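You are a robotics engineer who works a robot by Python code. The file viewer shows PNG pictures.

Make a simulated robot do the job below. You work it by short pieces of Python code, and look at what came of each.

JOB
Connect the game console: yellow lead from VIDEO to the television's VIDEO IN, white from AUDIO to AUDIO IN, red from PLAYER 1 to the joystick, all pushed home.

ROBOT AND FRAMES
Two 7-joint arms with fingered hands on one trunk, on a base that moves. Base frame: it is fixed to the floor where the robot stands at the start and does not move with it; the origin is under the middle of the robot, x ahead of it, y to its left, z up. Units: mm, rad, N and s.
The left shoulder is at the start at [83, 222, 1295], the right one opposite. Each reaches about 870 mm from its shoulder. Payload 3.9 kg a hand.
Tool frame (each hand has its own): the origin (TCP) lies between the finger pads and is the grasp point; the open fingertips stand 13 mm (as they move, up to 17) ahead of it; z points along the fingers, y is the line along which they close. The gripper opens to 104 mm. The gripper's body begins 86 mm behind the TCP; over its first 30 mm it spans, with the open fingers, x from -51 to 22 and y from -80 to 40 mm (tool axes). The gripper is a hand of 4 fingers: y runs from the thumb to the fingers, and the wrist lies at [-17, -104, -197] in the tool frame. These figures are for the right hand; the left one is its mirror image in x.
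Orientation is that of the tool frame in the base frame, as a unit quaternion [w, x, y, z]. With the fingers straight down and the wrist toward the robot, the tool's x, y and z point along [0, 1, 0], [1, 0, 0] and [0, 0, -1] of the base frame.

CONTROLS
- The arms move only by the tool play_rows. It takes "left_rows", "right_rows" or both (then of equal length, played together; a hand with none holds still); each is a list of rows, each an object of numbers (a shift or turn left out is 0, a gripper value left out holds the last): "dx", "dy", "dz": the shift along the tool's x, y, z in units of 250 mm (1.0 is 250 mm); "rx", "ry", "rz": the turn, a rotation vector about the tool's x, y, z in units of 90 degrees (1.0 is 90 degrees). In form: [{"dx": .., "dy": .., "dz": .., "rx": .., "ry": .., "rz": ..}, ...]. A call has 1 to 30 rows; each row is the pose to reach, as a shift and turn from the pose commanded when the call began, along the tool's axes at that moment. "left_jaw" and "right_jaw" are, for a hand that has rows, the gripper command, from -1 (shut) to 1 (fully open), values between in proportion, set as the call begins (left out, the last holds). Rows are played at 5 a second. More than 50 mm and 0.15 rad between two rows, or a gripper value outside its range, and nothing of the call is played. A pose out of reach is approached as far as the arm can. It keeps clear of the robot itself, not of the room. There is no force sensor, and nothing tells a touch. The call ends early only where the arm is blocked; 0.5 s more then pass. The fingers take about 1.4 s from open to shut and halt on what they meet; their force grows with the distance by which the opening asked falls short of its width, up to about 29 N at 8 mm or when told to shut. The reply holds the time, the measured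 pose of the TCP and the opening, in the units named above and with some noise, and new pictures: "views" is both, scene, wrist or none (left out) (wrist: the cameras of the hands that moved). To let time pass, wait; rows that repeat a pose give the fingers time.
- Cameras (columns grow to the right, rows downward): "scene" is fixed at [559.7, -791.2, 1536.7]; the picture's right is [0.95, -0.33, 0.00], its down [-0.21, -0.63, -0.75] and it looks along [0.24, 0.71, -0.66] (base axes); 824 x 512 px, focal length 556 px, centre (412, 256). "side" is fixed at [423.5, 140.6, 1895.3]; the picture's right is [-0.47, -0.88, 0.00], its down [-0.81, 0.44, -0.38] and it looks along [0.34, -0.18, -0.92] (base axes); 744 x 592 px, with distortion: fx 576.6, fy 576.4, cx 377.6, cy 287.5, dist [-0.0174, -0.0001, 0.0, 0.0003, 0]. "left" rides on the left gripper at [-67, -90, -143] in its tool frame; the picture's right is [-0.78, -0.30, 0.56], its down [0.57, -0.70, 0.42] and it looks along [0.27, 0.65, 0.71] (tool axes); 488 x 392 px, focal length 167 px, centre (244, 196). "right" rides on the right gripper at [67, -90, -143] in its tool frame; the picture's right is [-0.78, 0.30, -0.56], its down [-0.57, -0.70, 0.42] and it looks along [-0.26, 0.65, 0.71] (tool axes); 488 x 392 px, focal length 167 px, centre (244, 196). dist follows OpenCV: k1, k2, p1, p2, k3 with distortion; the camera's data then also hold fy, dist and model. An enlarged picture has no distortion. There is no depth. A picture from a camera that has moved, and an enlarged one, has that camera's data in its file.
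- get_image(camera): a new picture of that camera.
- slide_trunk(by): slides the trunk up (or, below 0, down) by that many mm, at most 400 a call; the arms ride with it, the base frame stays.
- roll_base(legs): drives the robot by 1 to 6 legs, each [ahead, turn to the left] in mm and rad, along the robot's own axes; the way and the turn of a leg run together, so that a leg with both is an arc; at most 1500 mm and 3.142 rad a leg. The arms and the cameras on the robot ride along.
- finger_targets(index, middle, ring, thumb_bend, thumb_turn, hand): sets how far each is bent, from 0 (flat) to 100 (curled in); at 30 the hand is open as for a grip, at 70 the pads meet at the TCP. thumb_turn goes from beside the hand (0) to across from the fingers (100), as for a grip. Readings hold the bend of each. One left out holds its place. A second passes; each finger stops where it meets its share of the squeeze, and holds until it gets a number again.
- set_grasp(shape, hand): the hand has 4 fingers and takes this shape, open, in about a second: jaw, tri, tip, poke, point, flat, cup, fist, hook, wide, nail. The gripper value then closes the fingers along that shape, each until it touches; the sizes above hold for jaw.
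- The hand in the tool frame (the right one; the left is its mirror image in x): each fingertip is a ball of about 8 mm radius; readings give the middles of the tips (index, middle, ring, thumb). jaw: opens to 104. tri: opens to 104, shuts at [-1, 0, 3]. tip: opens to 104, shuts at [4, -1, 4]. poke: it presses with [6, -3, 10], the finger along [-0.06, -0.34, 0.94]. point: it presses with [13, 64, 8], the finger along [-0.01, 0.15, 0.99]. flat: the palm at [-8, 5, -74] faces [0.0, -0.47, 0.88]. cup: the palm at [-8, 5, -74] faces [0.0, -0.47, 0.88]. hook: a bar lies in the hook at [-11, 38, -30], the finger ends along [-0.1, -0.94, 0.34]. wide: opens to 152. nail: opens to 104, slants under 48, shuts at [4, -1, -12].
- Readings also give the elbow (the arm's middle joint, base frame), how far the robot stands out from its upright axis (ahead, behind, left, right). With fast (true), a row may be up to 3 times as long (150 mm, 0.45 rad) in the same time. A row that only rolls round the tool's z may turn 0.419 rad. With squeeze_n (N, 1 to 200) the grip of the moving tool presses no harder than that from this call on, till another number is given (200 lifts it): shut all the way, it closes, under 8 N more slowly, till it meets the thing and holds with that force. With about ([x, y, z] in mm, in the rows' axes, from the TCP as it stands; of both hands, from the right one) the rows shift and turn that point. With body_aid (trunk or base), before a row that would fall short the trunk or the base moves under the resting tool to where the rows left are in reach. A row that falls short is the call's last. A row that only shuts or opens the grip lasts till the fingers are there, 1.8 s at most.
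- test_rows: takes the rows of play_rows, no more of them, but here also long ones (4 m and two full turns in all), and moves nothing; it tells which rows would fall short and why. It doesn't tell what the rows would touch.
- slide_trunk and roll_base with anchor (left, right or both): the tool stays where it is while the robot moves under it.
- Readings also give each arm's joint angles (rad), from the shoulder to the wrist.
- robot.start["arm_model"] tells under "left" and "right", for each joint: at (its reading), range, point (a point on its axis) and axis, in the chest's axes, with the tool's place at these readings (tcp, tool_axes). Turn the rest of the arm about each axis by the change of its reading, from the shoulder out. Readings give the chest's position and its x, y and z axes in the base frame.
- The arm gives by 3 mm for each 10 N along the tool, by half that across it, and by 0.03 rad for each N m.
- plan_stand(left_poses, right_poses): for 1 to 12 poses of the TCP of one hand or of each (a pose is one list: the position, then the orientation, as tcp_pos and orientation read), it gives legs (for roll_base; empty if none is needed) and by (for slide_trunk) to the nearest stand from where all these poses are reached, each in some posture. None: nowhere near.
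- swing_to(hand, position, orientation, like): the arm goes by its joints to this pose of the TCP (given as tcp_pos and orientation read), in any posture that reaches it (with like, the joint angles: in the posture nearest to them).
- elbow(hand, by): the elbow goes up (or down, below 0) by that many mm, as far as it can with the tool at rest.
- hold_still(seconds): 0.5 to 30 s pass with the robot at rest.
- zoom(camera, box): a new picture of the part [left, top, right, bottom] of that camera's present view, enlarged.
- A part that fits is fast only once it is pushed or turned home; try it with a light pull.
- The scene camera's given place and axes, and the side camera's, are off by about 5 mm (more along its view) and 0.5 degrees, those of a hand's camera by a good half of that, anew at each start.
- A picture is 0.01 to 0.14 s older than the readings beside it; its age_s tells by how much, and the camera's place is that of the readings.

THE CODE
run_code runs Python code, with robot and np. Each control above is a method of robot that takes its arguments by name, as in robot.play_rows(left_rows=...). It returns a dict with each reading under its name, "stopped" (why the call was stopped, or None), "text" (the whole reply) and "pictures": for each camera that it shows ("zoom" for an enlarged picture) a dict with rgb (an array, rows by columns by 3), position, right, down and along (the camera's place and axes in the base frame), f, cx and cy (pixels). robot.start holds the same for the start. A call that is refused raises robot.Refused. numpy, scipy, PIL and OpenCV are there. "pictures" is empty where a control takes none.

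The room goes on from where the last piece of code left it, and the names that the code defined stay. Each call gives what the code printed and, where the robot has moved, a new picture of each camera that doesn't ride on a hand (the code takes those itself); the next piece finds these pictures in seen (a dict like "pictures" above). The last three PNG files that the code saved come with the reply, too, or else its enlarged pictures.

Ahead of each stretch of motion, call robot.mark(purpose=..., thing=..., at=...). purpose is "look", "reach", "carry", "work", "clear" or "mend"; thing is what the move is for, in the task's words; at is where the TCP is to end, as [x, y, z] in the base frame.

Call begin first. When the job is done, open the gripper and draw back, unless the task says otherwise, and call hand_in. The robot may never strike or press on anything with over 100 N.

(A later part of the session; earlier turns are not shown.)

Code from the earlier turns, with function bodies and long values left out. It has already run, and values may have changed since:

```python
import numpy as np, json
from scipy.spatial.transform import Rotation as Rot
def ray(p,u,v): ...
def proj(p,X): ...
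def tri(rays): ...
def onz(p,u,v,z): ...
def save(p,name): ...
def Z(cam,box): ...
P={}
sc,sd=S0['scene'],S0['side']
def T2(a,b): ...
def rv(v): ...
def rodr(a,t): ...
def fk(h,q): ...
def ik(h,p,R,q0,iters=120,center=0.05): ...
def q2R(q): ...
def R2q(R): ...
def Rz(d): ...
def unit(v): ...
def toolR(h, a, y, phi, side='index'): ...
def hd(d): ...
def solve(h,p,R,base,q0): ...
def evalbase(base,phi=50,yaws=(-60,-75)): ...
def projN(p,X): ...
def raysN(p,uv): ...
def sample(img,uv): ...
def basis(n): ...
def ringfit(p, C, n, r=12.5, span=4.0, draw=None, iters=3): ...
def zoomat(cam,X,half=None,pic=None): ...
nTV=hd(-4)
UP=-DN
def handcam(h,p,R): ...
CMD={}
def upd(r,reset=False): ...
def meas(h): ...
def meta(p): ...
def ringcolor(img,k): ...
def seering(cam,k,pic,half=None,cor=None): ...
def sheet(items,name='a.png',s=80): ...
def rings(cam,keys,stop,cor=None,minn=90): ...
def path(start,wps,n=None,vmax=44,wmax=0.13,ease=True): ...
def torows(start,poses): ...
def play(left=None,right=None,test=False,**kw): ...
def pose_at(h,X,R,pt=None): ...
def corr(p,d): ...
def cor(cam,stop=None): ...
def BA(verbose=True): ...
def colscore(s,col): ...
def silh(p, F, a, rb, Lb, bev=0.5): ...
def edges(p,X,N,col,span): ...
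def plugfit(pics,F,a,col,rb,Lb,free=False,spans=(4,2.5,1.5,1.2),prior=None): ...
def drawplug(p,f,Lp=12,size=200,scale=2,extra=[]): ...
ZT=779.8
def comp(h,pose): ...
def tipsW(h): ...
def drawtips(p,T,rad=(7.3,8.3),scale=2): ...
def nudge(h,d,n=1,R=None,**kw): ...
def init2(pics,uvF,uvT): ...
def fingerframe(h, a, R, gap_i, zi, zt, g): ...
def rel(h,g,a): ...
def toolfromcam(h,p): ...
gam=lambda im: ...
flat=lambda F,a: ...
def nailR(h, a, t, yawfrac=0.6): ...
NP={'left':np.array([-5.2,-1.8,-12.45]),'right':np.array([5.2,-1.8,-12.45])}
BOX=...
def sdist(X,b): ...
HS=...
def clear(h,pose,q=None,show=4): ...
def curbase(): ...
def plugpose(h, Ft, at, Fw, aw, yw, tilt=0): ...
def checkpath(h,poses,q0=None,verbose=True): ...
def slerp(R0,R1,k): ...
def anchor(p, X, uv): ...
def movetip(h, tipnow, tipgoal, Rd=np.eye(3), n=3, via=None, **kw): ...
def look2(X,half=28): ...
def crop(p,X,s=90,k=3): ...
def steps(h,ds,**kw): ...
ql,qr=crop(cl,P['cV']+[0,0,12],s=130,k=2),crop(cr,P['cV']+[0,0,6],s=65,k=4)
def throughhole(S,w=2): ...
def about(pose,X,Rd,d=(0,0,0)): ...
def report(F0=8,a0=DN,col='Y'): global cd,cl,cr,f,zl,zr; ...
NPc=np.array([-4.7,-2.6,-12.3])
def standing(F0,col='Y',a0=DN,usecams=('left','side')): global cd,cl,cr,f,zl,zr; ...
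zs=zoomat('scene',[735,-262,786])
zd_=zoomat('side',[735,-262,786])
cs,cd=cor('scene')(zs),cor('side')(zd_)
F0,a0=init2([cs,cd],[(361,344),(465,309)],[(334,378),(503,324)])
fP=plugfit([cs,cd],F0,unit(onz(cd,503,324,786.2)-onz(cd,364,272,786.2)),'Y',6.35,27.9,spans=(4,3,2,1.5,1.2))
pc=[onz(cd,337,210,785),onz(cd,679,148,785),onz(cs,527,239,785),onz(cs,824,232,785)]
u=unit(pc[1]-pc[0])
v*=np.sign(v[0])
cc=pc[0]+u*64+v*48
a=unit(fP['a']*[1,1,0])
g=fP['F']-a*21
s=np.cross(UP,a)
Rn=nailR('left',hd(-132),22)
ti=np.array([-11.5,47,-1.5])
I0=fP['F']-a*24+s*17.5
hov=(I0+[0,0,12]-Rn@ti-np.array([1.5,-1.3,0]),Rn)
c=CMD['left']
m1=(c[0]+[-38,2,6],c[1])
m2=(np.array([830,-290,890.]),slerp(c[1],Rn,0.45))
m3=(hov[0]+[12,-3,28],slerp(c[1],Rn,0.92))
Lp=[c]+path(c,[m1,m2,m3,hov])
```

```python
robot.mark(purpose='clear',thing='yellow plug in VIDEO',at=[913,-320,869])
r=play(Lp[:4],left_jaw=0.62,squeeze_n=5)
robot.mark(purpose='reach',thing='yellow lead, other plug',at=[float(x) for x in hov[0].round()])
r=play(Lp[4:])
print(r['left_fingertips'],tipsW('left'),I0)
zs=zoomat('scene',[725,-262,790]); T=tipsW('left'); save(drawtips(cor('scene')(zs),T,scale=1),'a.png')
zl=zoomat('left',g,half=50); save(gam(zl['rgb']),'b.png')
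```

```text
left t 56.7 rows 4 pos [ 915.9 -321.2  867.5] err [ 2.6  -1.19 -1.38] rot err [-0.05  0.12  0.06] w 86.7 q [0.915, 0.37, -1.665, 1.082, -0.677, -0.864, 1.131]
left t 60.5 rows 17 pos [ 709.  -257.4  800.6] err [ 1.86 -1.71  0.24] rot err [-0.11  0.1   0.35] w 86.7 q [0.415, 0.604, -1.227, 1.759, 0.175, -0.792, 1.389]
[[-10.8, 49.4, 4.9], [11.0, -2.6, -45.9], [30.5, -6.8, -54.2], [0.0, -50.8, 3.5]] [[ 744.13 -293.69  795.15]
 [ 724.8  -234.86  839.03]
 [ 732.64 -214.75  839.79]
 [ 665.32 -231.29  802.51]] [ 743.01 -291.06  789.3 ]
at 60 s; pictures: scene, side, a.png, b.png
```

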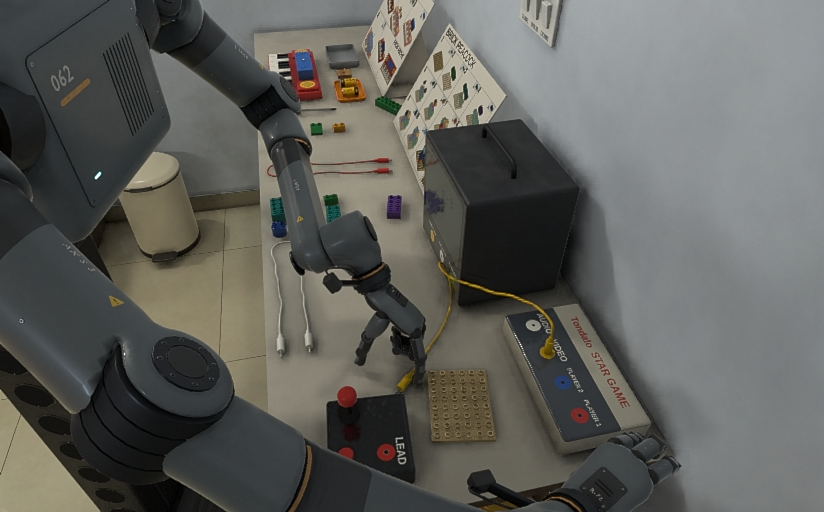

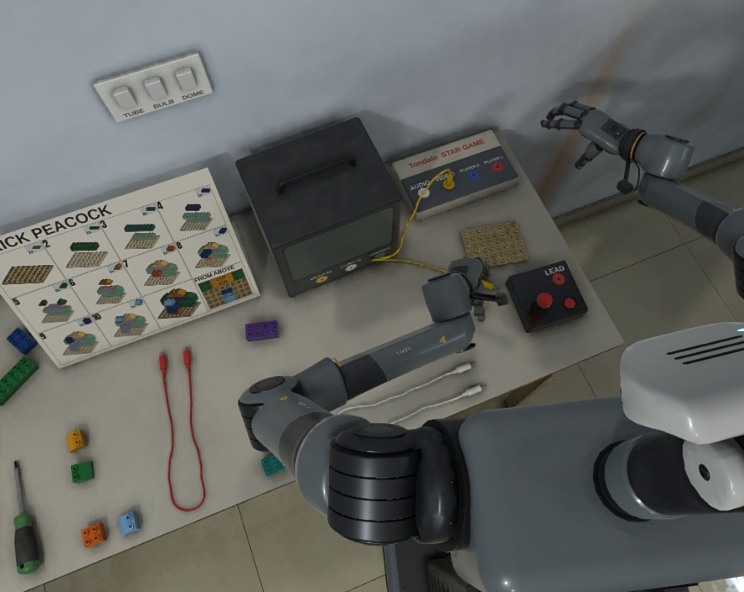

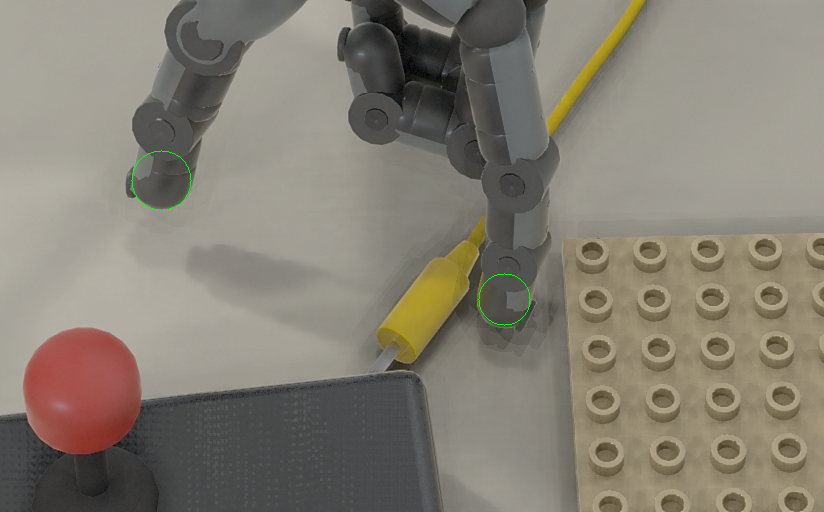

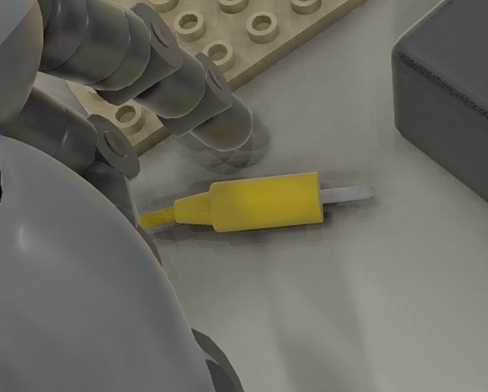

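```python
u=hd(133); d0=-a*2.5+[0,0,-6.8]
r=steps('left',[d0*0.6+u*1.5,d0+u*5,d0+u*13,d0+u*22,d0+u*31,d0+u*37])
print(tipsW('left'))
zs=zoomat('scene',[715,-255,790]); T=tipsW('left'); save(drawtips(cor('scene')(zs),T,scale=1),'a.png')
zl=zoomat('left',g+u*30,half=50); save(gam(zl['rgb']),'b.png')
```

```text
left t 62.2 rows 6 pos [ 685.7 -227.5  793.1] err [ 1.86 -0.45 -0.46] rot err [-0.07 -0.03  0.21] w 85.8 q [0.333, 0.679, -1.241, 1.845, 0.087, -0.777, 1.429]
[[ 720.75 -263.87  787.7 ]
 [ 701.48 -205.03  831.58]
 [ 709.37 -184.93  832.37]
 [ 642.09 -201.28  794.93]]
at 62 s; pictures: scene, side, a.png, b.png
```

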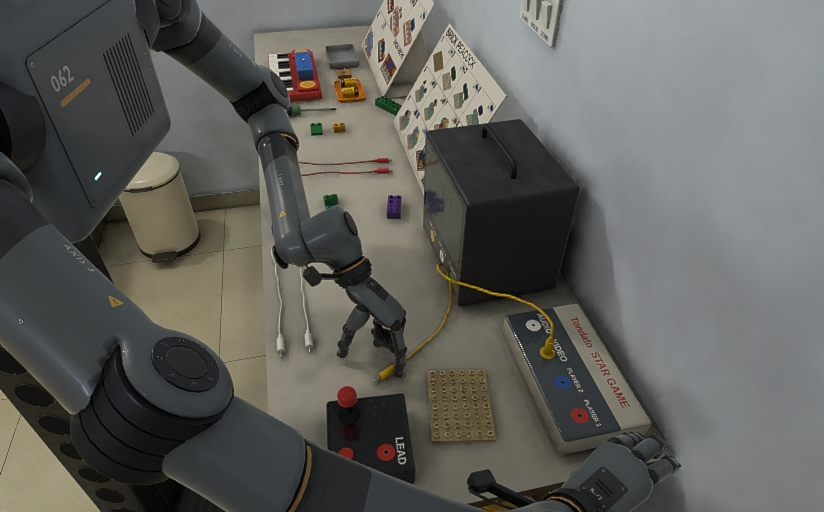

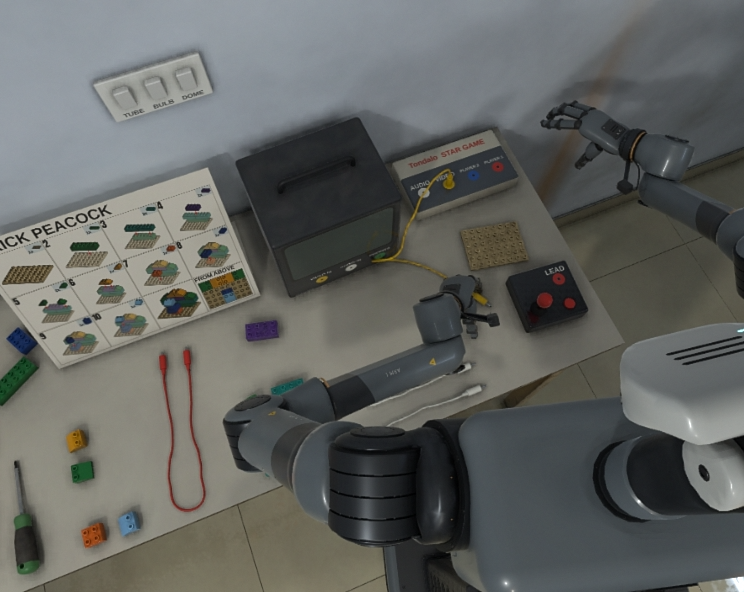

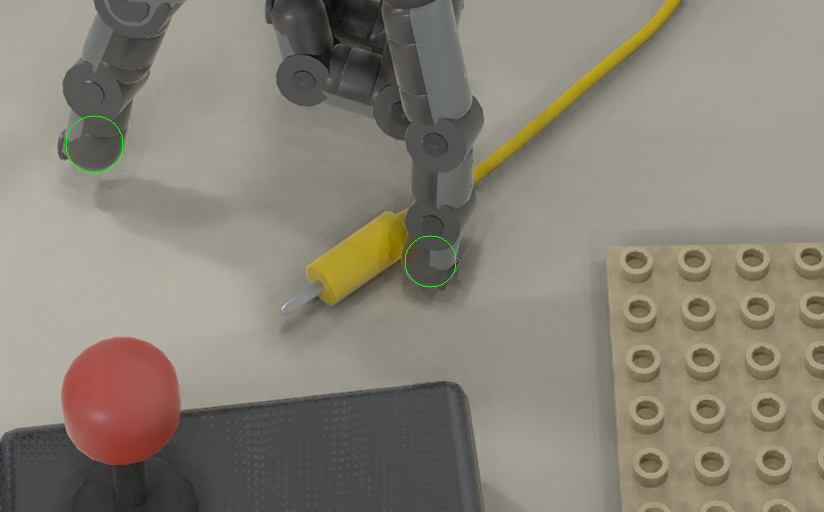

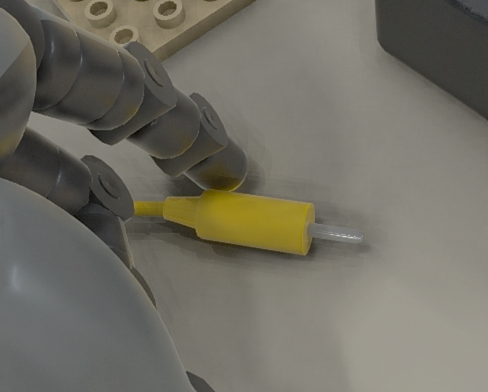

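```python
def fitlying(F0,a0,col,cams=('scene',),z=786.2):
    pics=[cor(c)(zoomat(c,np.array(F0)-a0*10,half=(41 if c in('left','right') else None))) for c in cams]
    pr=lambda F,a:np.array([(F[2]-z)*5,a[2]*100])
    best=None; s=np.cross(UP,a0)
    for d in([0,0],[5,0],[-5,0],[0,4],[0,-4]):
        try: f=plugfit(pics,np.array(F0)+s*d[0]+a0*d[1],a0,col,6.35,27.9,spans=(4,3,2,1.5,1.2),prior=pr)
        except Exception: continue
        if best is None or f['inl']>best['inl']: best=f
    print('plug',best['F'],round(np.degrees(np.arctan2(best['a'][1],best['a'][0])),1),best['n'],best['inl'])
    return best,pics
cs=cor('scene')(zs); F0=onz(cs,321,287,786.2); a0=unit(onz(cs,283,310,786.2)-F0)
fP,pics=fitlying(F0,a0,'Y')
a=unit(fP['a']*[1,1,0]); s=np.cross(UP,a); g=fP['F']-a*21; g[2]=786.2
Rn=nailR('left',a,23); want=pose_at('left',[g[0],g[1],ZT+8.5],Rn,NP['left'])
print(clear('left',want,None,8))
c=CMD['left']; E0=np.array([1.9,-1.5,0])
top=(want[0]*[1,1,0]+[0,0,c[0][2]+1.5]-E0,Rn)
poses=path(c,[top],n=5)
r=play(poses,left_jaw=-0.56,squeeze_n=4); rel('left',g,a)
fP,pics=fitlying(fP['F'],a,'Y'); T=tipsW('left')
save(drawtips(pics[0],T,scale=1),'a.png')
```

```text
plug [ 690.1  -260.95  786.2 ] -157.4 [48] 46
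[(-1, 'iDIP', 'table'), (1, 'rPIP', 'table'), (4, 'thIP', 'table'), (5, 'mPIP', 'table'), (5, 'rPIP', 'plate'), (8, 'rDIP', 'table'), (9, 'mPIP', 'plate'), (18, 'iPIP', 'table')]
left t 63.7 rows 5 pos [ 709.4 -252.5  794.5] err [ 1.68 -0.75 -0.56] rot err [-0.   -0.09 -0.04] w 25.4 q [0.744, 0.717, -1.475, 1.707, 0.726, -0.496, 0.909]
index/thumb: along [ 0.02 -1.6 ] side [ 19.2  -21.28] up [21.07 22.24]
plug [ 690.   -261.09  786.2 ] -159.7 [46] 45
at 64 s; pictures: scene, side, a.png
```

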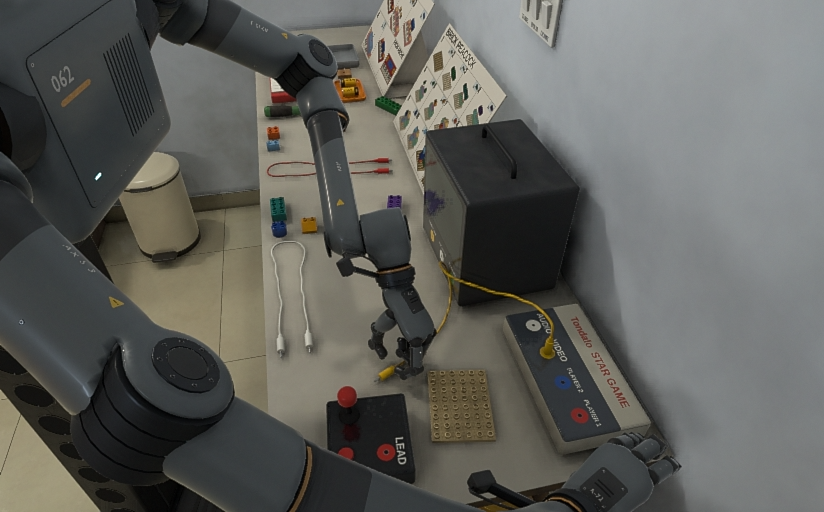

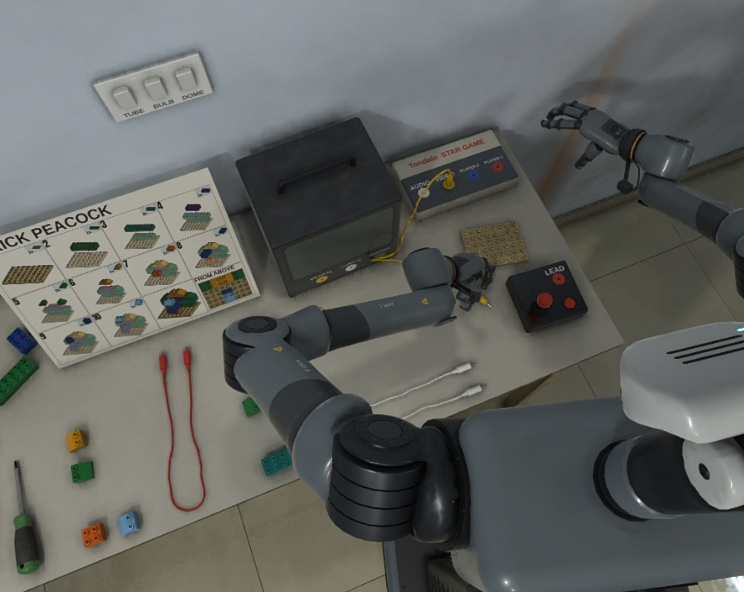

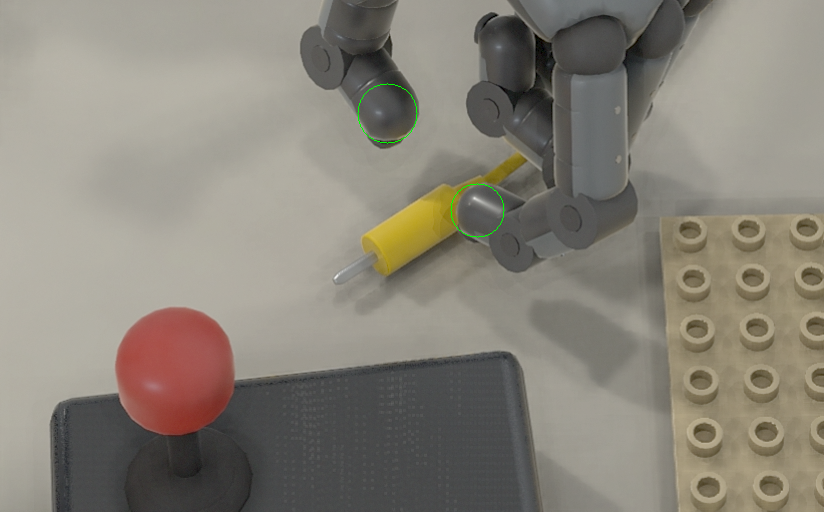

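```python
a=unit(fP['a']*[1,1,0]); s=np.cross(UP,a); g=fP['F']-a*21; g[2]=786.2
T=tipsW('left')[[0,3]]; M=T.mean(0); d=g-M; d[2]=786.2+1.6-M[2]; d=d-s*0.3; print(d)
r=steps('left',[d*[0.6,0.6,0.3],d*[1,1,0.65],d*[1,1,0.9],d]); rel('left',g,a)
zl=zoomat('left',g,half=41); zs=zoomat('scene',g); T=tipsW('left')
save(drawtips(cor('scene')(zs),T)[150:850,400:1300],'b.png'); save(drawtips(cor('left')(zl),T),'c.png')
M=T[[0,3]].mean(0)
if abs((M-g)@s)<2.0 and M[2]-786.2<3.0:
    r=play([CMD['left']],left_jaw=-1,squeeze_n=5); rel('left',g,a)
    zl=zoomat('left',g,half=41); zs=zoomat('scene',g); T=tipsW('left')
    save(drawtips(cor('scene')(zs),T)[150:850,400:1300],'b.png'); save(drawtips(cor('left')(zl),T),'c.png')
```

```text
[ -0.23  -1.9  -20.05]
left t 64.8 rows 4 pos [ 708.5 -255.6  775.9] err [ 1.   -1.95  0.89] rot err [-0.09 -0.1   0.13] w 23.2 q [0.724, 0.672, -1.482, 1.635, 0.719, -0.464, 0.894]
index/thumb: along [0.99 2.3 ] side [ 20.83 -18.13] up [2.49 4.33]
at 65 s; pictures: scene, side, b.png, c.png
```

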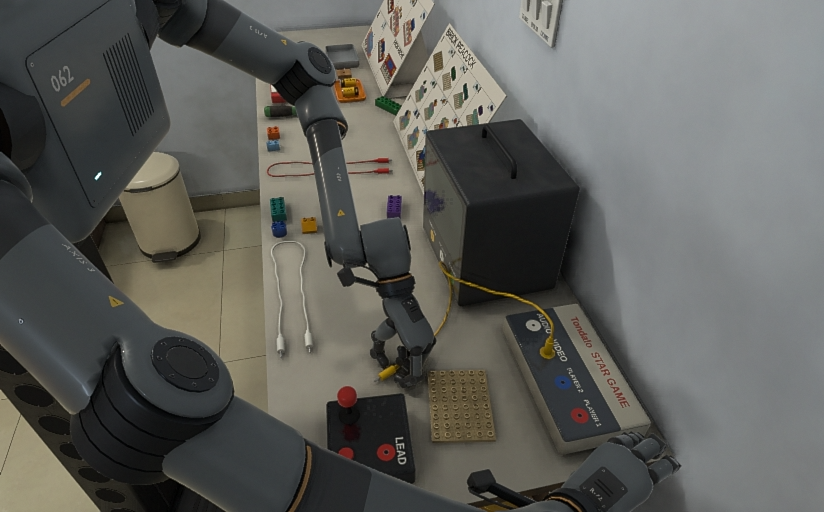

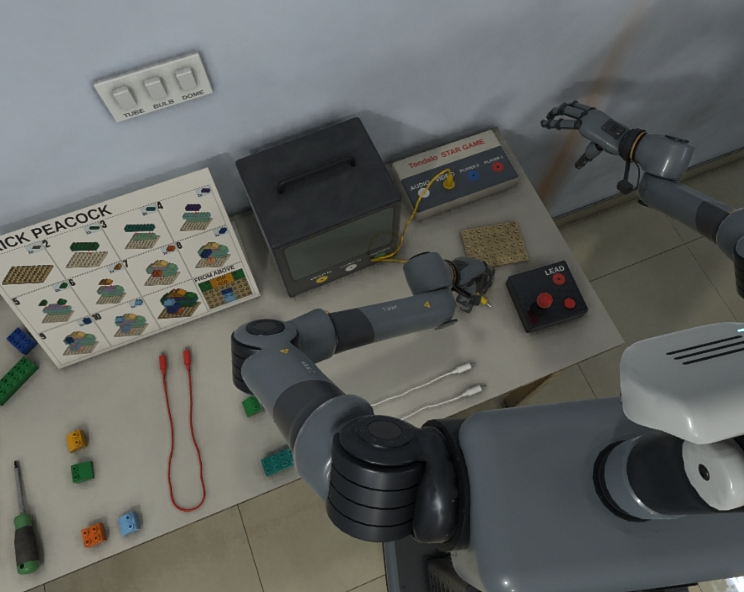

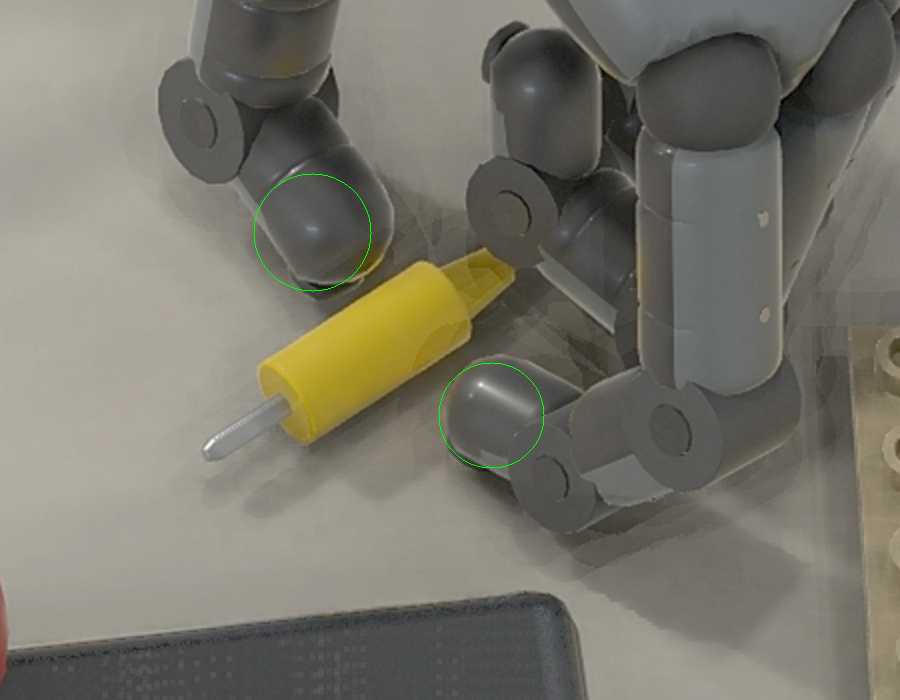

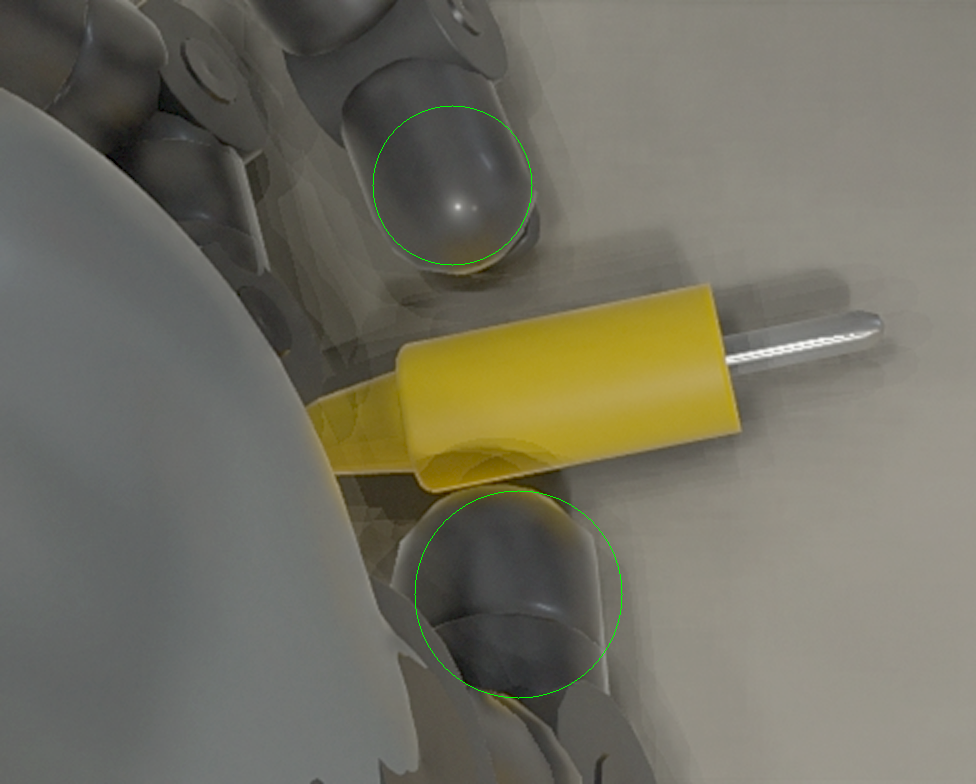

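```python
r=steps('left',[(0,0,-1.5),(0,0,-1.5),(0,0,-1.5)],left_jaw=-1,squeeze_n=5); rel('left',g,a)
zl=zoomat('left',g,half=41); save(gam(zl['rgb']),'c.png')
def tvR(t,psi,roll=0,h='left'):
    t,psi=np.radians([t,psi]); sg=-1 if h=='left' else 1
    n=np.array([sg*np.cos(t)*np.cos(psi),-np.sin(psi),np.sin(t)*np.cos(psi)]); yt=unit(np.array([0,1.,0])-n*n[1])
    yw=rv(nTV*np.radians(roll))@(np.cross(UP,nTV)*-sg)
    return np.c_[nTV,yw,np.cross(nTV,yw)]@np.c_[n,yt,np.cross(n,yt)].T
S=P['tvV']; Rtv=tvR(27,8)
hovT=pose_at('left',S-nTV*62+[0,0,-2],Rtv,NPc)
c=CMD['left']
def yawslerp(R0,R1,k): return slerp(R0,R1,k)
print(np.degrees(Rot.from_matrix(Rtv@c[1].T).as_rotvec()))
w=[(c[0]+[0,0,30],c[1]),(np.array([712,-240,900.]),slerp(c[1],Rtv,0.12)),(np.array([735,-195,1010.]),slerp(c[1],Rtv,0.45)),(np.array([760,-110,1000.]),slerp(c[1],Rtv,0.85)),(np.array([795,-10,900.]),Rtv),hovT]
Lp=[(c[0]+[0,0,8*k],c[1]) for k in(1,2)]; Lp+=path(Lp[-1],w[1:])
checkpath('left',Lp); print(len(Lp)); print(play(Lp[:30],test=True))
```

```text
left t 65.8 rows 3 pos [ 708.3 -255.8  775.7] err [ 0.8  -2.15  2.19] rot err [-0.2  -0.13  0.15] w 9.8 q [0.723, 0.672, -1.482, 1.635, 0.716, -0.463, 0.894]
index/thumb: along [ 2.37 -0.24] side [ 13.08 -13.95] up [2.72 4.56]
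[ -2.66  -9.56 152.15]
[ 707. -254.  782.] [ 0.66  0.67 -1.38  1.67  0.75 -0.54  0.8 ] 0.0 [(6, 'iDIP', 'table'), (7, 'rPIP', 'plate')]
[ 707. -254.  790.] [ 0.61  0.66 -1.31  1.69  0.75 -0.6   0.74] 0.0 [(12, 'rPIP', 'plate'), (14, 'iDIP', 'table')]
[ 708. -251.  816.] [ 0.54  0.68 -1.21  1.79  0.67 -0.7   0.81] 0.0 [(32, 'iDIP', 'joy'), (38, 'rPIP', 'plate')]
[ 709. -248.  846.] [ 0.48  0.7  -1.14  1.89  0.58 -0.79  0.9 ] 0.0 [(51, 'iDIP', 'joy'), (66, 'iPIP', 'joy')]
[ 710. -244.  875.] [ 0.44  0.72 -1.08  1.99  0.51 -0.89  1.  ] 0.0 [(77, 'iDIP', 'joy'), (95, 'iPIP', 'joy')]
[ 712. -240.  900.] [ 0.4   0.72 -1.03  2.07  0.43 -0.98  1.11] 0.0 [(96, 'palmR', 'tv'), (101, 'iDIP', 'joy')]
[ 714. -235.  920.] [ 0.36  0.71 -0.99  2.13  0.35 -1.07  1.2 ] 0.0 [(94, 'palmR', 'tv'), (110, 'rPIP', 'tv')]
[ 716. -230.  940.] [ 0.32  0.68 -0.95  2.19  0.27 -1.18  1.29] 0.0 [(94, 'palmR', 'tv'), (105, 'rPIP', 'tv')]
[ 720. -225.  960.] [ 0.29  0.63 -0.92  2.23  0.18 -1.29  1.36] 0.0 [(96, 'palmR', 'tv'), (101, 'rPIP', 'tv')]
[ 723. -219.  978.] [ 0.24  0.56 -0.88  2.26  0.08 -1.42  1.41] 0.0 [(98, 'rPIP', 'tv'), (101, 'palmR', 'tv')]
[ 727. -212.  993.] [ 0.18  0.44 -0.84  2.27 -0.05 -1.53  1.41] 0.0 [(97, 'rPIP', 'tv'), (104, 'mPIP', 'tv')]
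[ 730. -205. 1004.] [ 0.1   0.27 -0.8   2.26 -0.23 -1.61  1.36] 0.0 [(98, 'rPIP', 'tv'), (100, 'mPIP', 'tv')]
[ 734. -197. 1010.] [ 0.    0.09 -0.77  2.22 -0.43 -1.64  1.31] 0.0 [(95, 'iPIP', 'tv'), (98, 'mPIP', 'tv')]
[ 737. -189. 1010.] [-0.05 -0.   -0.77  2.19 -0.58 -1.64  1.34] 0.0 [(90, 'iPIP', 'tv'), (96, 'iDIP', 'tv')]
[ 740. -181. 1010.] [-0.08 -0.05 -0.77  2.15 -0.69 -1.66  1.41] 0.0 [(88, 'iPIP', 'tv'), (91, 'iDIP', 'tv')]
[ 743. -172. 1009.] [-0.1  -0.1  -0.77  2.12 -0.79 -1.68  1.5 ] 0.0 [(88, 'iPIP', 'tv'), (89, 'iDIP', 'tv')]
[ 745. -163. 1008.] [-0.11 -0.14 -0.76  2.08 -0.88 -1.71  1.58] 0.0 [(89, 'iDIP', 'tv'), (90, 'iPIP', 'tv')]
[ 748. -153. 1007.] [-0.12 -0.18 -0.75  2.04 -0.95 -1.75  1.67] 0.0 [(90, 'iDIP', 'tv'), (93, 'iPIP', 'tv')]
[ 751. -141. 1005.] [-0.12 -0.21 -0.73  2.   -1.02 -1.78  1.76] 0.0 [(91, 'iDIP', 'tv'), (95, 'iPIP', 'tv')]
[ 755. -128. 1003.] [-0.11 -0.25 -0.7   1.96 -1.08 -1.82  1.84] 0.0 [(92, 'iDIP', 'tv'), (97, 'iPIP', 'tv')]
[ 759. -114. 1001.] [-0.1  -0.28 -0.65  1.92 -1.12 -1.87  1.93] 0.0 [(93, 'iDIP', 'tv'), (100, 'iPIP', 'tv')]
[765. -93. 991.] [-0.1  -0.3  -0.59  1.88 -1.15 -1.89  2.02] 0.0 [(93, 'iDIP', 'tv'), (100, 'iPIP', 'tv')]
[775. -63. 965.] [-0.12 -0.29 -0.51  1.85 -1.13 -1.88  2.13] 0.0 [(90, 'iDIP', 'tv'), (98, 'iPIP', 'tv')]
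[785. -33. 932.] [-0.13 -0.26 -0.44  1.8  -1.09 -1.84  2.23] 0.0 [(85, 'iDIP', 'tv'), (87, 'thIP', 'tv')]
[794. -11. 902.] [-0.13 -0.23 -0.37  1.74 -1.05 -1.8   2.31] 0.0 [(76, 'thIP', 'tv'), (77, 'cam', 'tv')]
[803.   3. 875.] [-0.13 -0.21 -0.33  1.69 -1.01 -1.74  2.36] 0.0 [(57, 'cam', 'tv'), (68, 'thIP', 'tv')]
[810.  13. 849.] [-0.13 -0.18 -0.3   1.63 -0.98 -1.68  2.4 ] 0.0 [(47, 'cam', 'tv'), (61, 'thIP', 'tv')]
[817.  21. 824.] [-0.12 -0.16 -0.28  1.56 -0.95 -1.63  2.44] 0.0 [(42, 'cam', 'tv'), (48, 'thIP', 'table')]
[823.  26. 802.] [-0.11 -0.14 -0.26  1.49 -0.93 -1.58  2.48] 0.0 [(26, 'thIP', 'table'), (29, 'rPIP', 'table')]
29
left hand would fall short: row 22, 23 (row 22: the arm would meet the robot's body; short by 21.0 mm and 0.122 rad; another posture of the arm reaches the last pose; with body_aid the robot looks for a place from which the rows are in reach)
left fingertips at the last pose, as now bent (base frame): [[825.0, 35.0, 816.0], [793.0, 20.0, 838.0], [773.0, 15.0, 836.0], [819.0, 9.0, 815.0]]
at 66 s; pictures: scene, side, c.png
```

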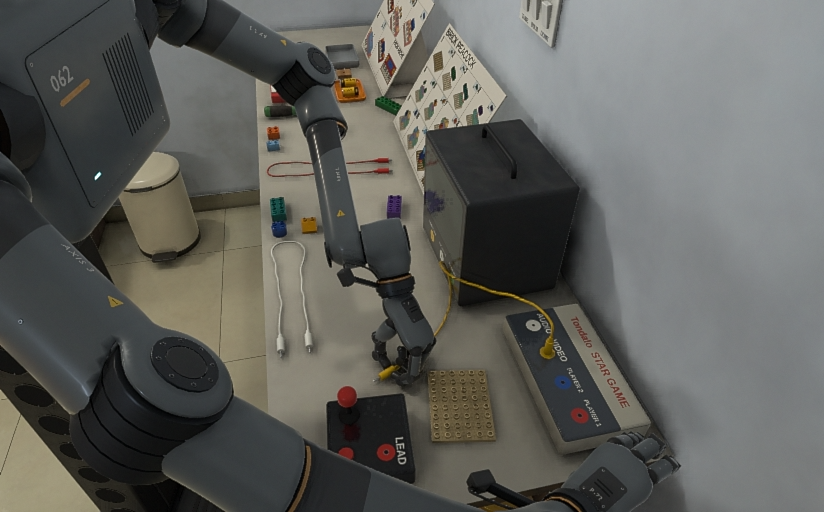

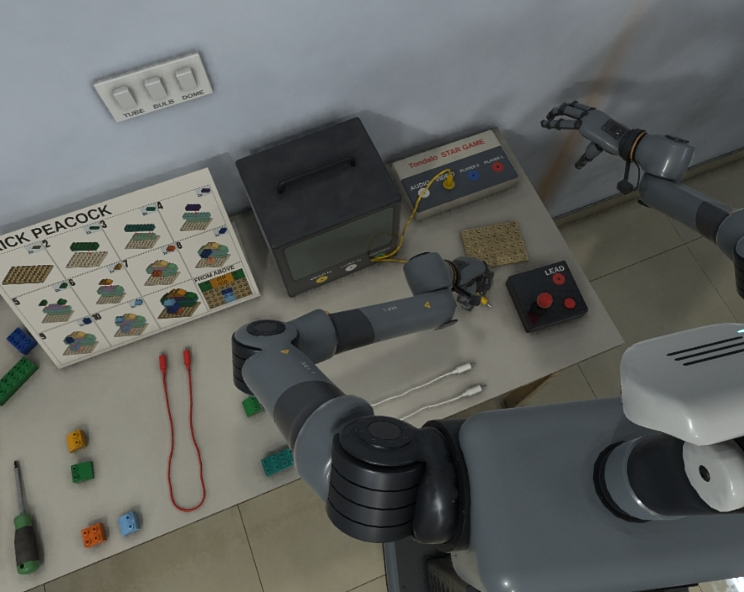

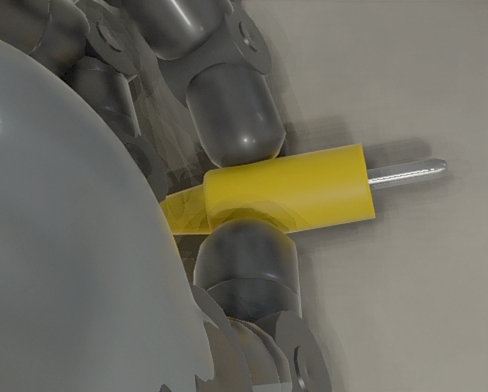

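```python
Rtv=tvR(27,8,-8); hovT=pose_at('left',S-nTV*62+[0,0,-2],Rtv,NPc)
w=[(np.array([712,-240,900.]),slerp(c[1],Rtv,0.12)),(np.array([738,-190,1000.]),slerp(c[1],tvR(27,8,-25),0.45)),(np.array([765,-100,985.]),slerp(c[1],tvR(27,8,-25),0.84)),(np.array([797,-5,890.]),tvR(27,8,-15)),hovT]
Lp=[(c[0]+[0,0,8*k],c[1]) for k in(1,2)]; Lp+=path(Lp[-1],w)
checkpath('left',Lp[8:]); print(len(Lp)); print(play(Lp[:30],test=True))
```

```text
[ 719. -225.  950.] [ 0.43  0.82 -1.04  2.23  0.33 -1.12  1.51] 0.0 [(89, 'palmR', 'tv'), (100, 'rPIP', 'tv')]
[ 723. -219.  966.] [ 0.36  0.76 -0.95  2.27  0.29 -1.24  1.55] 0.0 [(90, 'palmR', 'tv'), (95, 'rPIP', 'tv')]
[ 727. -213.  980.] [ 0.28  0.68 -0.87  2.29  0.23 -1.35  1.58] 0.0 [(93, 'rPIP', 'tv'), (94, 'palmR', 'tv')]
[ 731. -205.  991.] [ 0.21  0.59 -0.81  2.31  0.16 -1.45  1.61] 0.0 [(92, 'rPIP', 'tv'), (94, 'iPIP', 'tv')]
[ 735. -197.  998.] [ 0.14  0.47 -0.75  2.32  0.08 -1.54  1.61] 0.0 [(85, 'iPIP', 'tv'), (91, 'mPIP', 'tv')]
[ 739. -189. 1000.] [ 0.06  0.34 -0.7   2.31 -0.03 -1.6   1.6 ] 0.0 [(78, 'iPIP', 'tv'), (89, 'mPIP', 'tv')]
[ 742. -180. 1000.] [-0.01  0.21 -0.66  2.3  -0.15 -1.63  1.58] 0.0 [(74, 'iPIP', 'tv'), (86, 'iDIP', 'tv')]
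[ 745. -171.  999.] [-0.07  0.11 -0.64  2.28 -0.25 -1.66  1.6 ] 0.0 [(74, 'iPIP', 'tv'), (83, 'iDIP', 'tv')]
[ 747. -162.  998.] [-0.1   0.04 -0.62  2.27 -0.33 -1.68  1.65] 0.0 [(75, 'iPIP', 'tv'), (82, 'iDIP', 'tv')]
[ 750. -151.  996.] [-0.12 -0.01 -0.62  2.26 -0.39 -1.7   1.72] 0.0 [(77, 'iPIP', 'tv'), (82, 'iDIP', 'tv')]
[ 753. -140.  994.] [-0.14 -0.05 -0.61  2.25 -0.46 -1.73  1.79] 0.0 [(80, 'iPIP', 'tv'), (83, 'iDIP', 'tv')]
[ 757. -128.  991.] [-0.16 -0.09 -0.6   2.23 -0.54 -1.76  1.86] 0.0 [(83, 'iPIP', 'tv'), (85, 'iDIP', 'tv')]
[ 760. -115.  988.] [-0.16 -0.14 -0.58  2.2  -0.61 -1.79  1.94] 0.0 [(86, 'iDIP', 'tv'), (87, 'iPIP', 'tv')]
[ 765. -100.  985.] [-0.16 -0.18 -0.55  2.17 -0.68 -1.82  2.01] 0.0 [(87, 'iDIP', 'tv'), (90, 'iPIP', 'tv')]
[771. -80. 974.] [-0.16 -0.21 -0.51  2.12 -0.74 -1.83  2.09] 0.0 [(87, 'iDIP', 'tv'), (93, 'iPIP', 'tv')]
[779. -53. 951.] [-0.18 -0.21 -0.46  2.07 -0.77 -1.82  2.17] 0.0 [(86, 'iDIP', 'tv'), (93, 'iPIP', 'tv')]
[787. -28. 923.] [-0.19 -0.2  -0.4   2.   -0.78 -1.78  2.25] 0.0 [(83, 'iDIP', 'tv'), (85, 'thIP', 'tv')]
[795.  -9. 897.] [-0.19 -0.18 -0.35  1.93 -0.78 -1.74  2.31] 0.0 [(76, 'thIP', 'tv'), (79, 'iDIP', 'tv')]
[802.   3. 872.] [-0.18 -0.17 -0.31  1.85 -0.78 -1.7   2.35] 0.0 [(64, 'cam', 'tv'), (69, 'thIP', 'tv')]
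[810.  13. 848.] [-0.17 -0.15 -0.29  1.77 -0.79 -1.64  2.38] 0.0 [(49, 'cam', 'tv'), (62, 'thIP', 'tv')]
[817.  20. 824.] [-0.16 -0.13 -0.27  1.68 -0.79 -1.59  2.41] 0.0 [(42, 'cam', 'tv'), (46, 'rPIP', 'table')]
[823.  24. 802.] [-0.14 -0.12 -0.25  1.59 -0.8  -1.54  2.45] 0.0 [(25, 'rPIP', 'table'), (25, 'iDIP', 'table')]
30
every row is in reach
left fingertips at the last pose, as now bent (base frame): [[825.0, 35.0, 815.0], [794.0, 23.0, 838.0], [773.0, 18.0, 838.0], [820.0, 9.0, 817.0]]
at 66 s; pictures: scene, side
```

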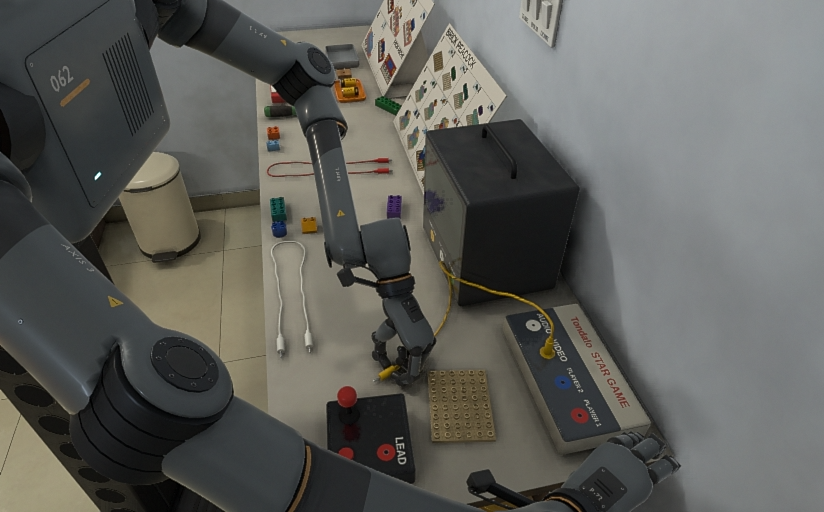

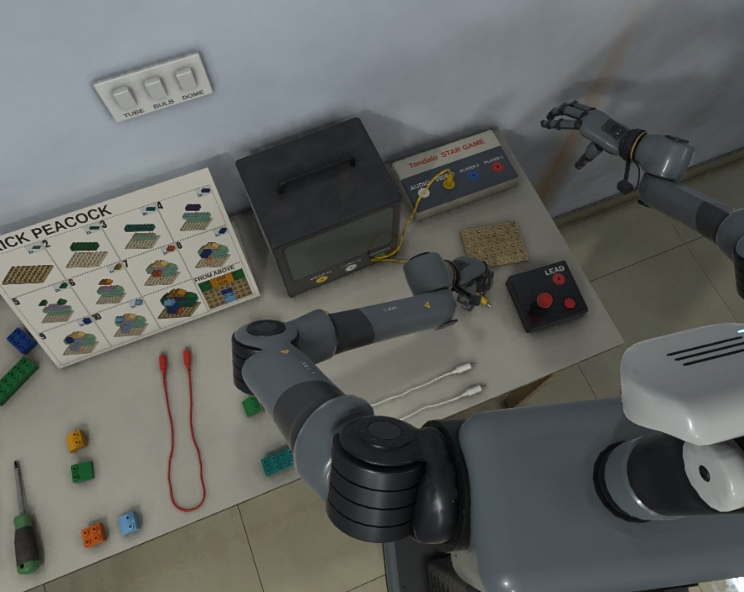

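```python
robot.mark(purpose='carry',thing='yellow lead to VIDEO IN',at=[float(x) for x in hovT[0].round()])
r=play(Lp[:24]); print(r['left_fingertips'])
pl=robot.get_image(camera='left')['pictures']['left']; p,R=meas('left')
zl=zoomat('left',p+R@np.array([-12,-4,-8]),half=41); zs=zoomat('scene',p+[0,-80,-80],half=150)
save(np.hstack([pl['rgb'],gam(zl['rgb'])]),'a.png'); save(zs,'b.png')
```

```text
left t 71.7 rows 24 pos [778.8 -54.5 952.8] err [ 0.22 -1.13  2.14] rot err [ 0.06 -0.13 -0.1 ] w 6.5 q [-0.051, 0.14, -0.585, 2.135, -0.442, -2.002, 2.457]
[[-8.2, 9.6, -10.3], [11.0, -3.0, -53.1], [30.2, -3.9, -60.2], [-1.1, -13.7, -12.5]]
at 72 s; pictures: scene, side, a.png, b.png
```

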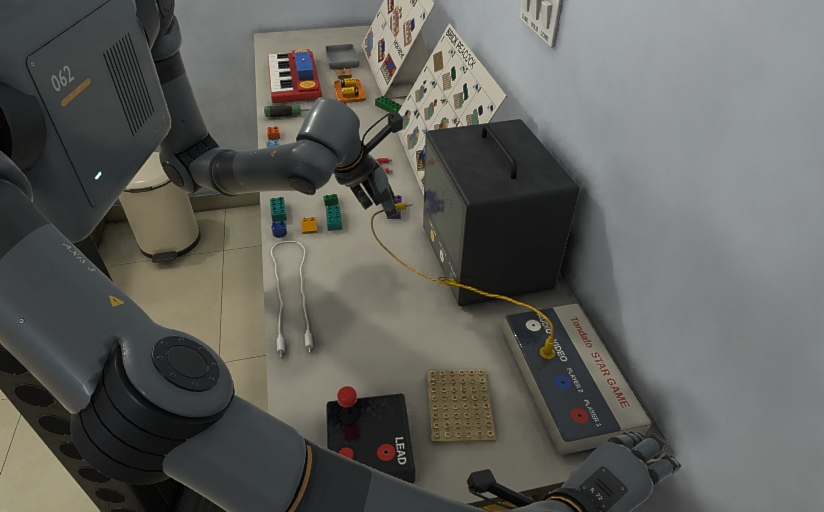

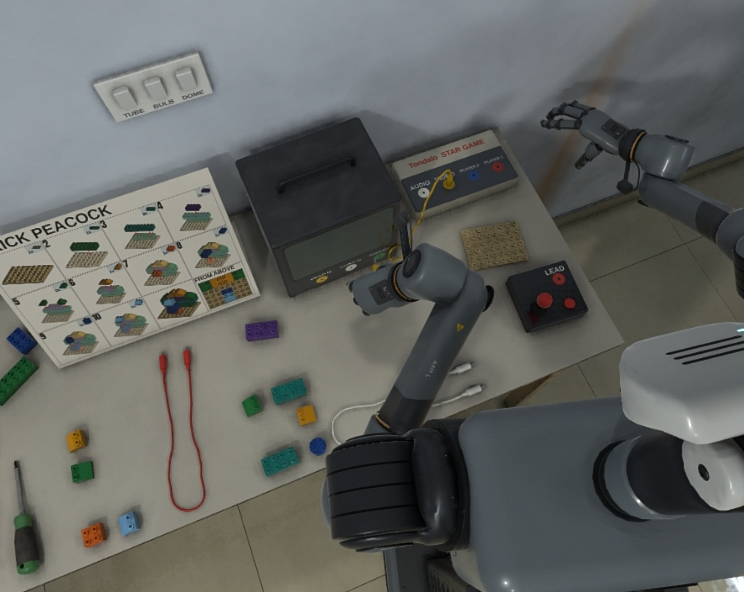

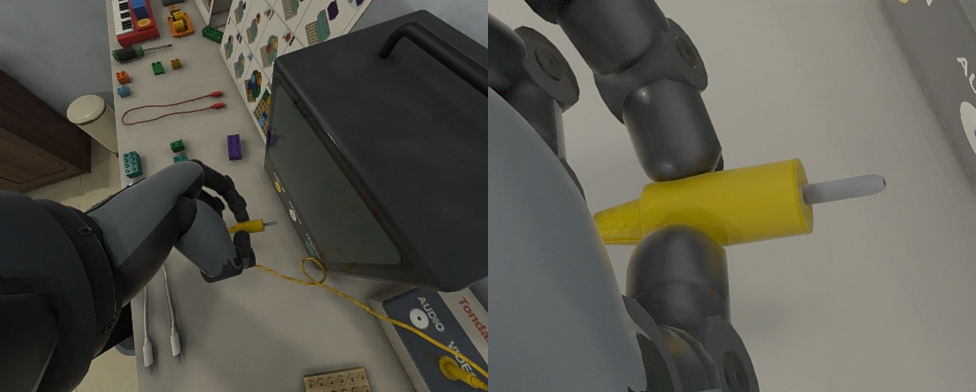

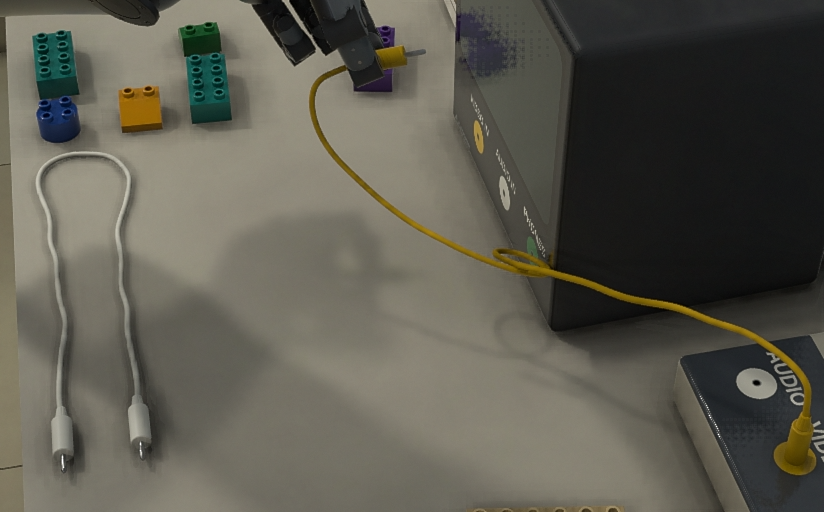

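```python
pts_=np.array([onz(cor('side')(sd),*u,782) for u in [(467,296),(440,308),(410,319),(380,326),(362,331),(355,345),(361,359),(378,359),(400,346),(430,334),(455,326),(476,319)]])
print('cord length',np.linalg.norm(np.diff(pts_,axis=0),axis=1).sum())
cs=cor('scene')(zs); cpl=cor('left')(pl)
print('loop',tri([ray(cs,523,262),ray(cpl,314,270)]))
cl=cor('left')(zl); pt,Rt=toolfromcam('left',zl)
zs2=zoomat('scene',p+R@np.array([-15,-4,-5])); cs2=cor('scene')(zs2)
f=plugfit([cl,cs2],pt+Rt@[-24,-6,-4.5],Rt@[-0.97,-0.2,0.1],'Y',6.35,27.9,spans=(4,3,2,1.5,1.2)); print(f['inl'],f['n'],'in tool',Rt.T@(f['F']-pt),Rt.T@f['a'])
save(np.hstack([drawplug(cl,f,14,size=260),drawplug(cs2,f,14,size=260,scale=3)]),'a.png')
zl3=Z('left',[285,245,345,293]); save(gam(zl3['rgb']),'b.png')
```

```text
cord length 549.7772160694369
loop (array([ 854.47, -138.88,  842.35]), [0.74, 0.74])
59 [38, 29] in tool [-23.04  -7.51  -1.66] [-0.92 -0.29  0.28]
at 72 s; pictures: a.png, b.png
```

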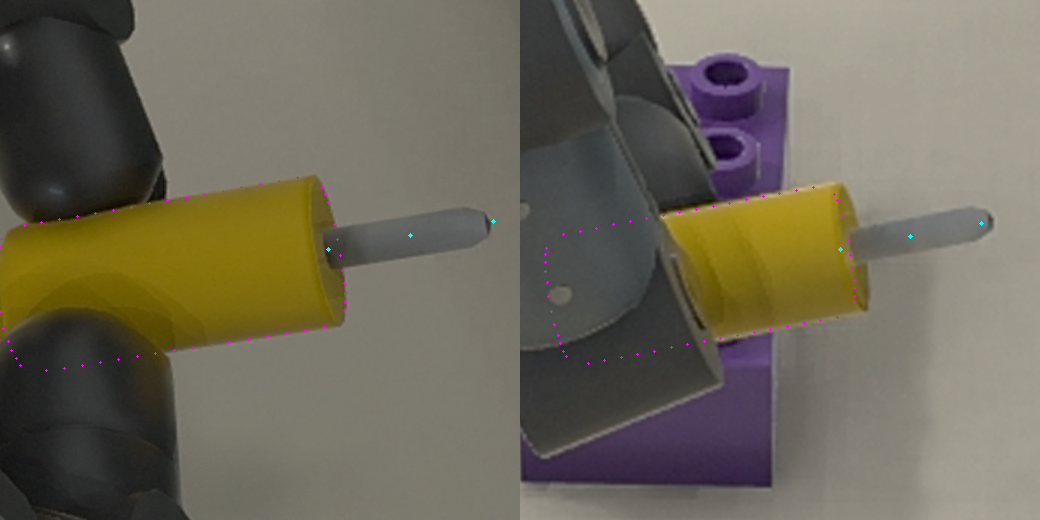

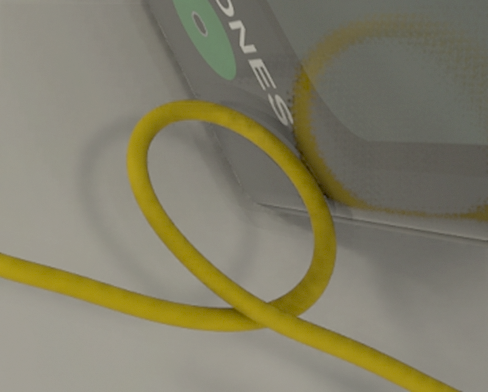

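```python
Ft,at=Rt.T@(f['F']-pt),Rt.T@f['a']; tipT=Ft+14*at
Rtv=tvR(27,10,-8); hovT=pose_at('left',S-nTV*13-np.array([1,-1,0.5]),Rtv,tipT)
Lp=path(CMD['left'],[(np.array([805,0,880.]),tvR(27,9,-14)),hovT],vmax=32); checkpath('left',Lp[-3:])
r=play(Lp); print(r['left_fingertips'])
def looktv(S,g=8):
    global zl,zs,zd_,cl,cs,cd
    X=S-nTV*g
    zl=zoomat('left',X-nTV*8,half=41); zs=zoomat('scene',X); zd_=zoomat('side',X)
    cl,cs,cd=cor('left')(zl),cor('scene')(zs),cor('side')(zd_)
    global ql,qs,qd
    ql,qs,qd=crop(cl,X-nTV*6,s=180,k=1.5),crop(cs,X,s=90,k=3),crop(cd,X,s=90,k=3)
    save(np.hstack([ql['rgb'],qs['rgb']]),'a.png'); save(qd['rgb'],'b.png')
looktv(S,14)
```

```text
[816.  13. 851.] [-0.14 -0.15 -0.27  1.75 -0.78 -1.66  2.39] 0.0 [(41, 'cam', 'tv'), (54, 'thIP', 'tv')]
[827.  22. 823.] [-0.12 -0.14 -0.24  1.64 -0.78 -1.6   2.42] 0.0 [(29, 'cam', 'tv'), (44, 'thIP', 'tv')]
[836.  27. 802.] [-0.09 -0.13 -0.21  1.55 -0.79 -1.55  2.46] 0.0 [(21, 'cam', 'tv'), (25, 'rPIP', 'table')]
left t 73.4 rows 6 pos [836.   27.5 799.5] err [ 0.47  0.22 -2.15] rot err [-0.2   0.06  0.43] w 7.4 q [-0.026, 0.194, -0.478, 1.602, -0.445, -1.717, 2.691]
[[-8.5, 8.6, -12.2], [11.0, -3.2, -55.3], [30.8, -4.9, -61.8], [-2.0, -15.1, -13.1]]
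at 73 s; pictures: scene, side, a.png, b.png
```

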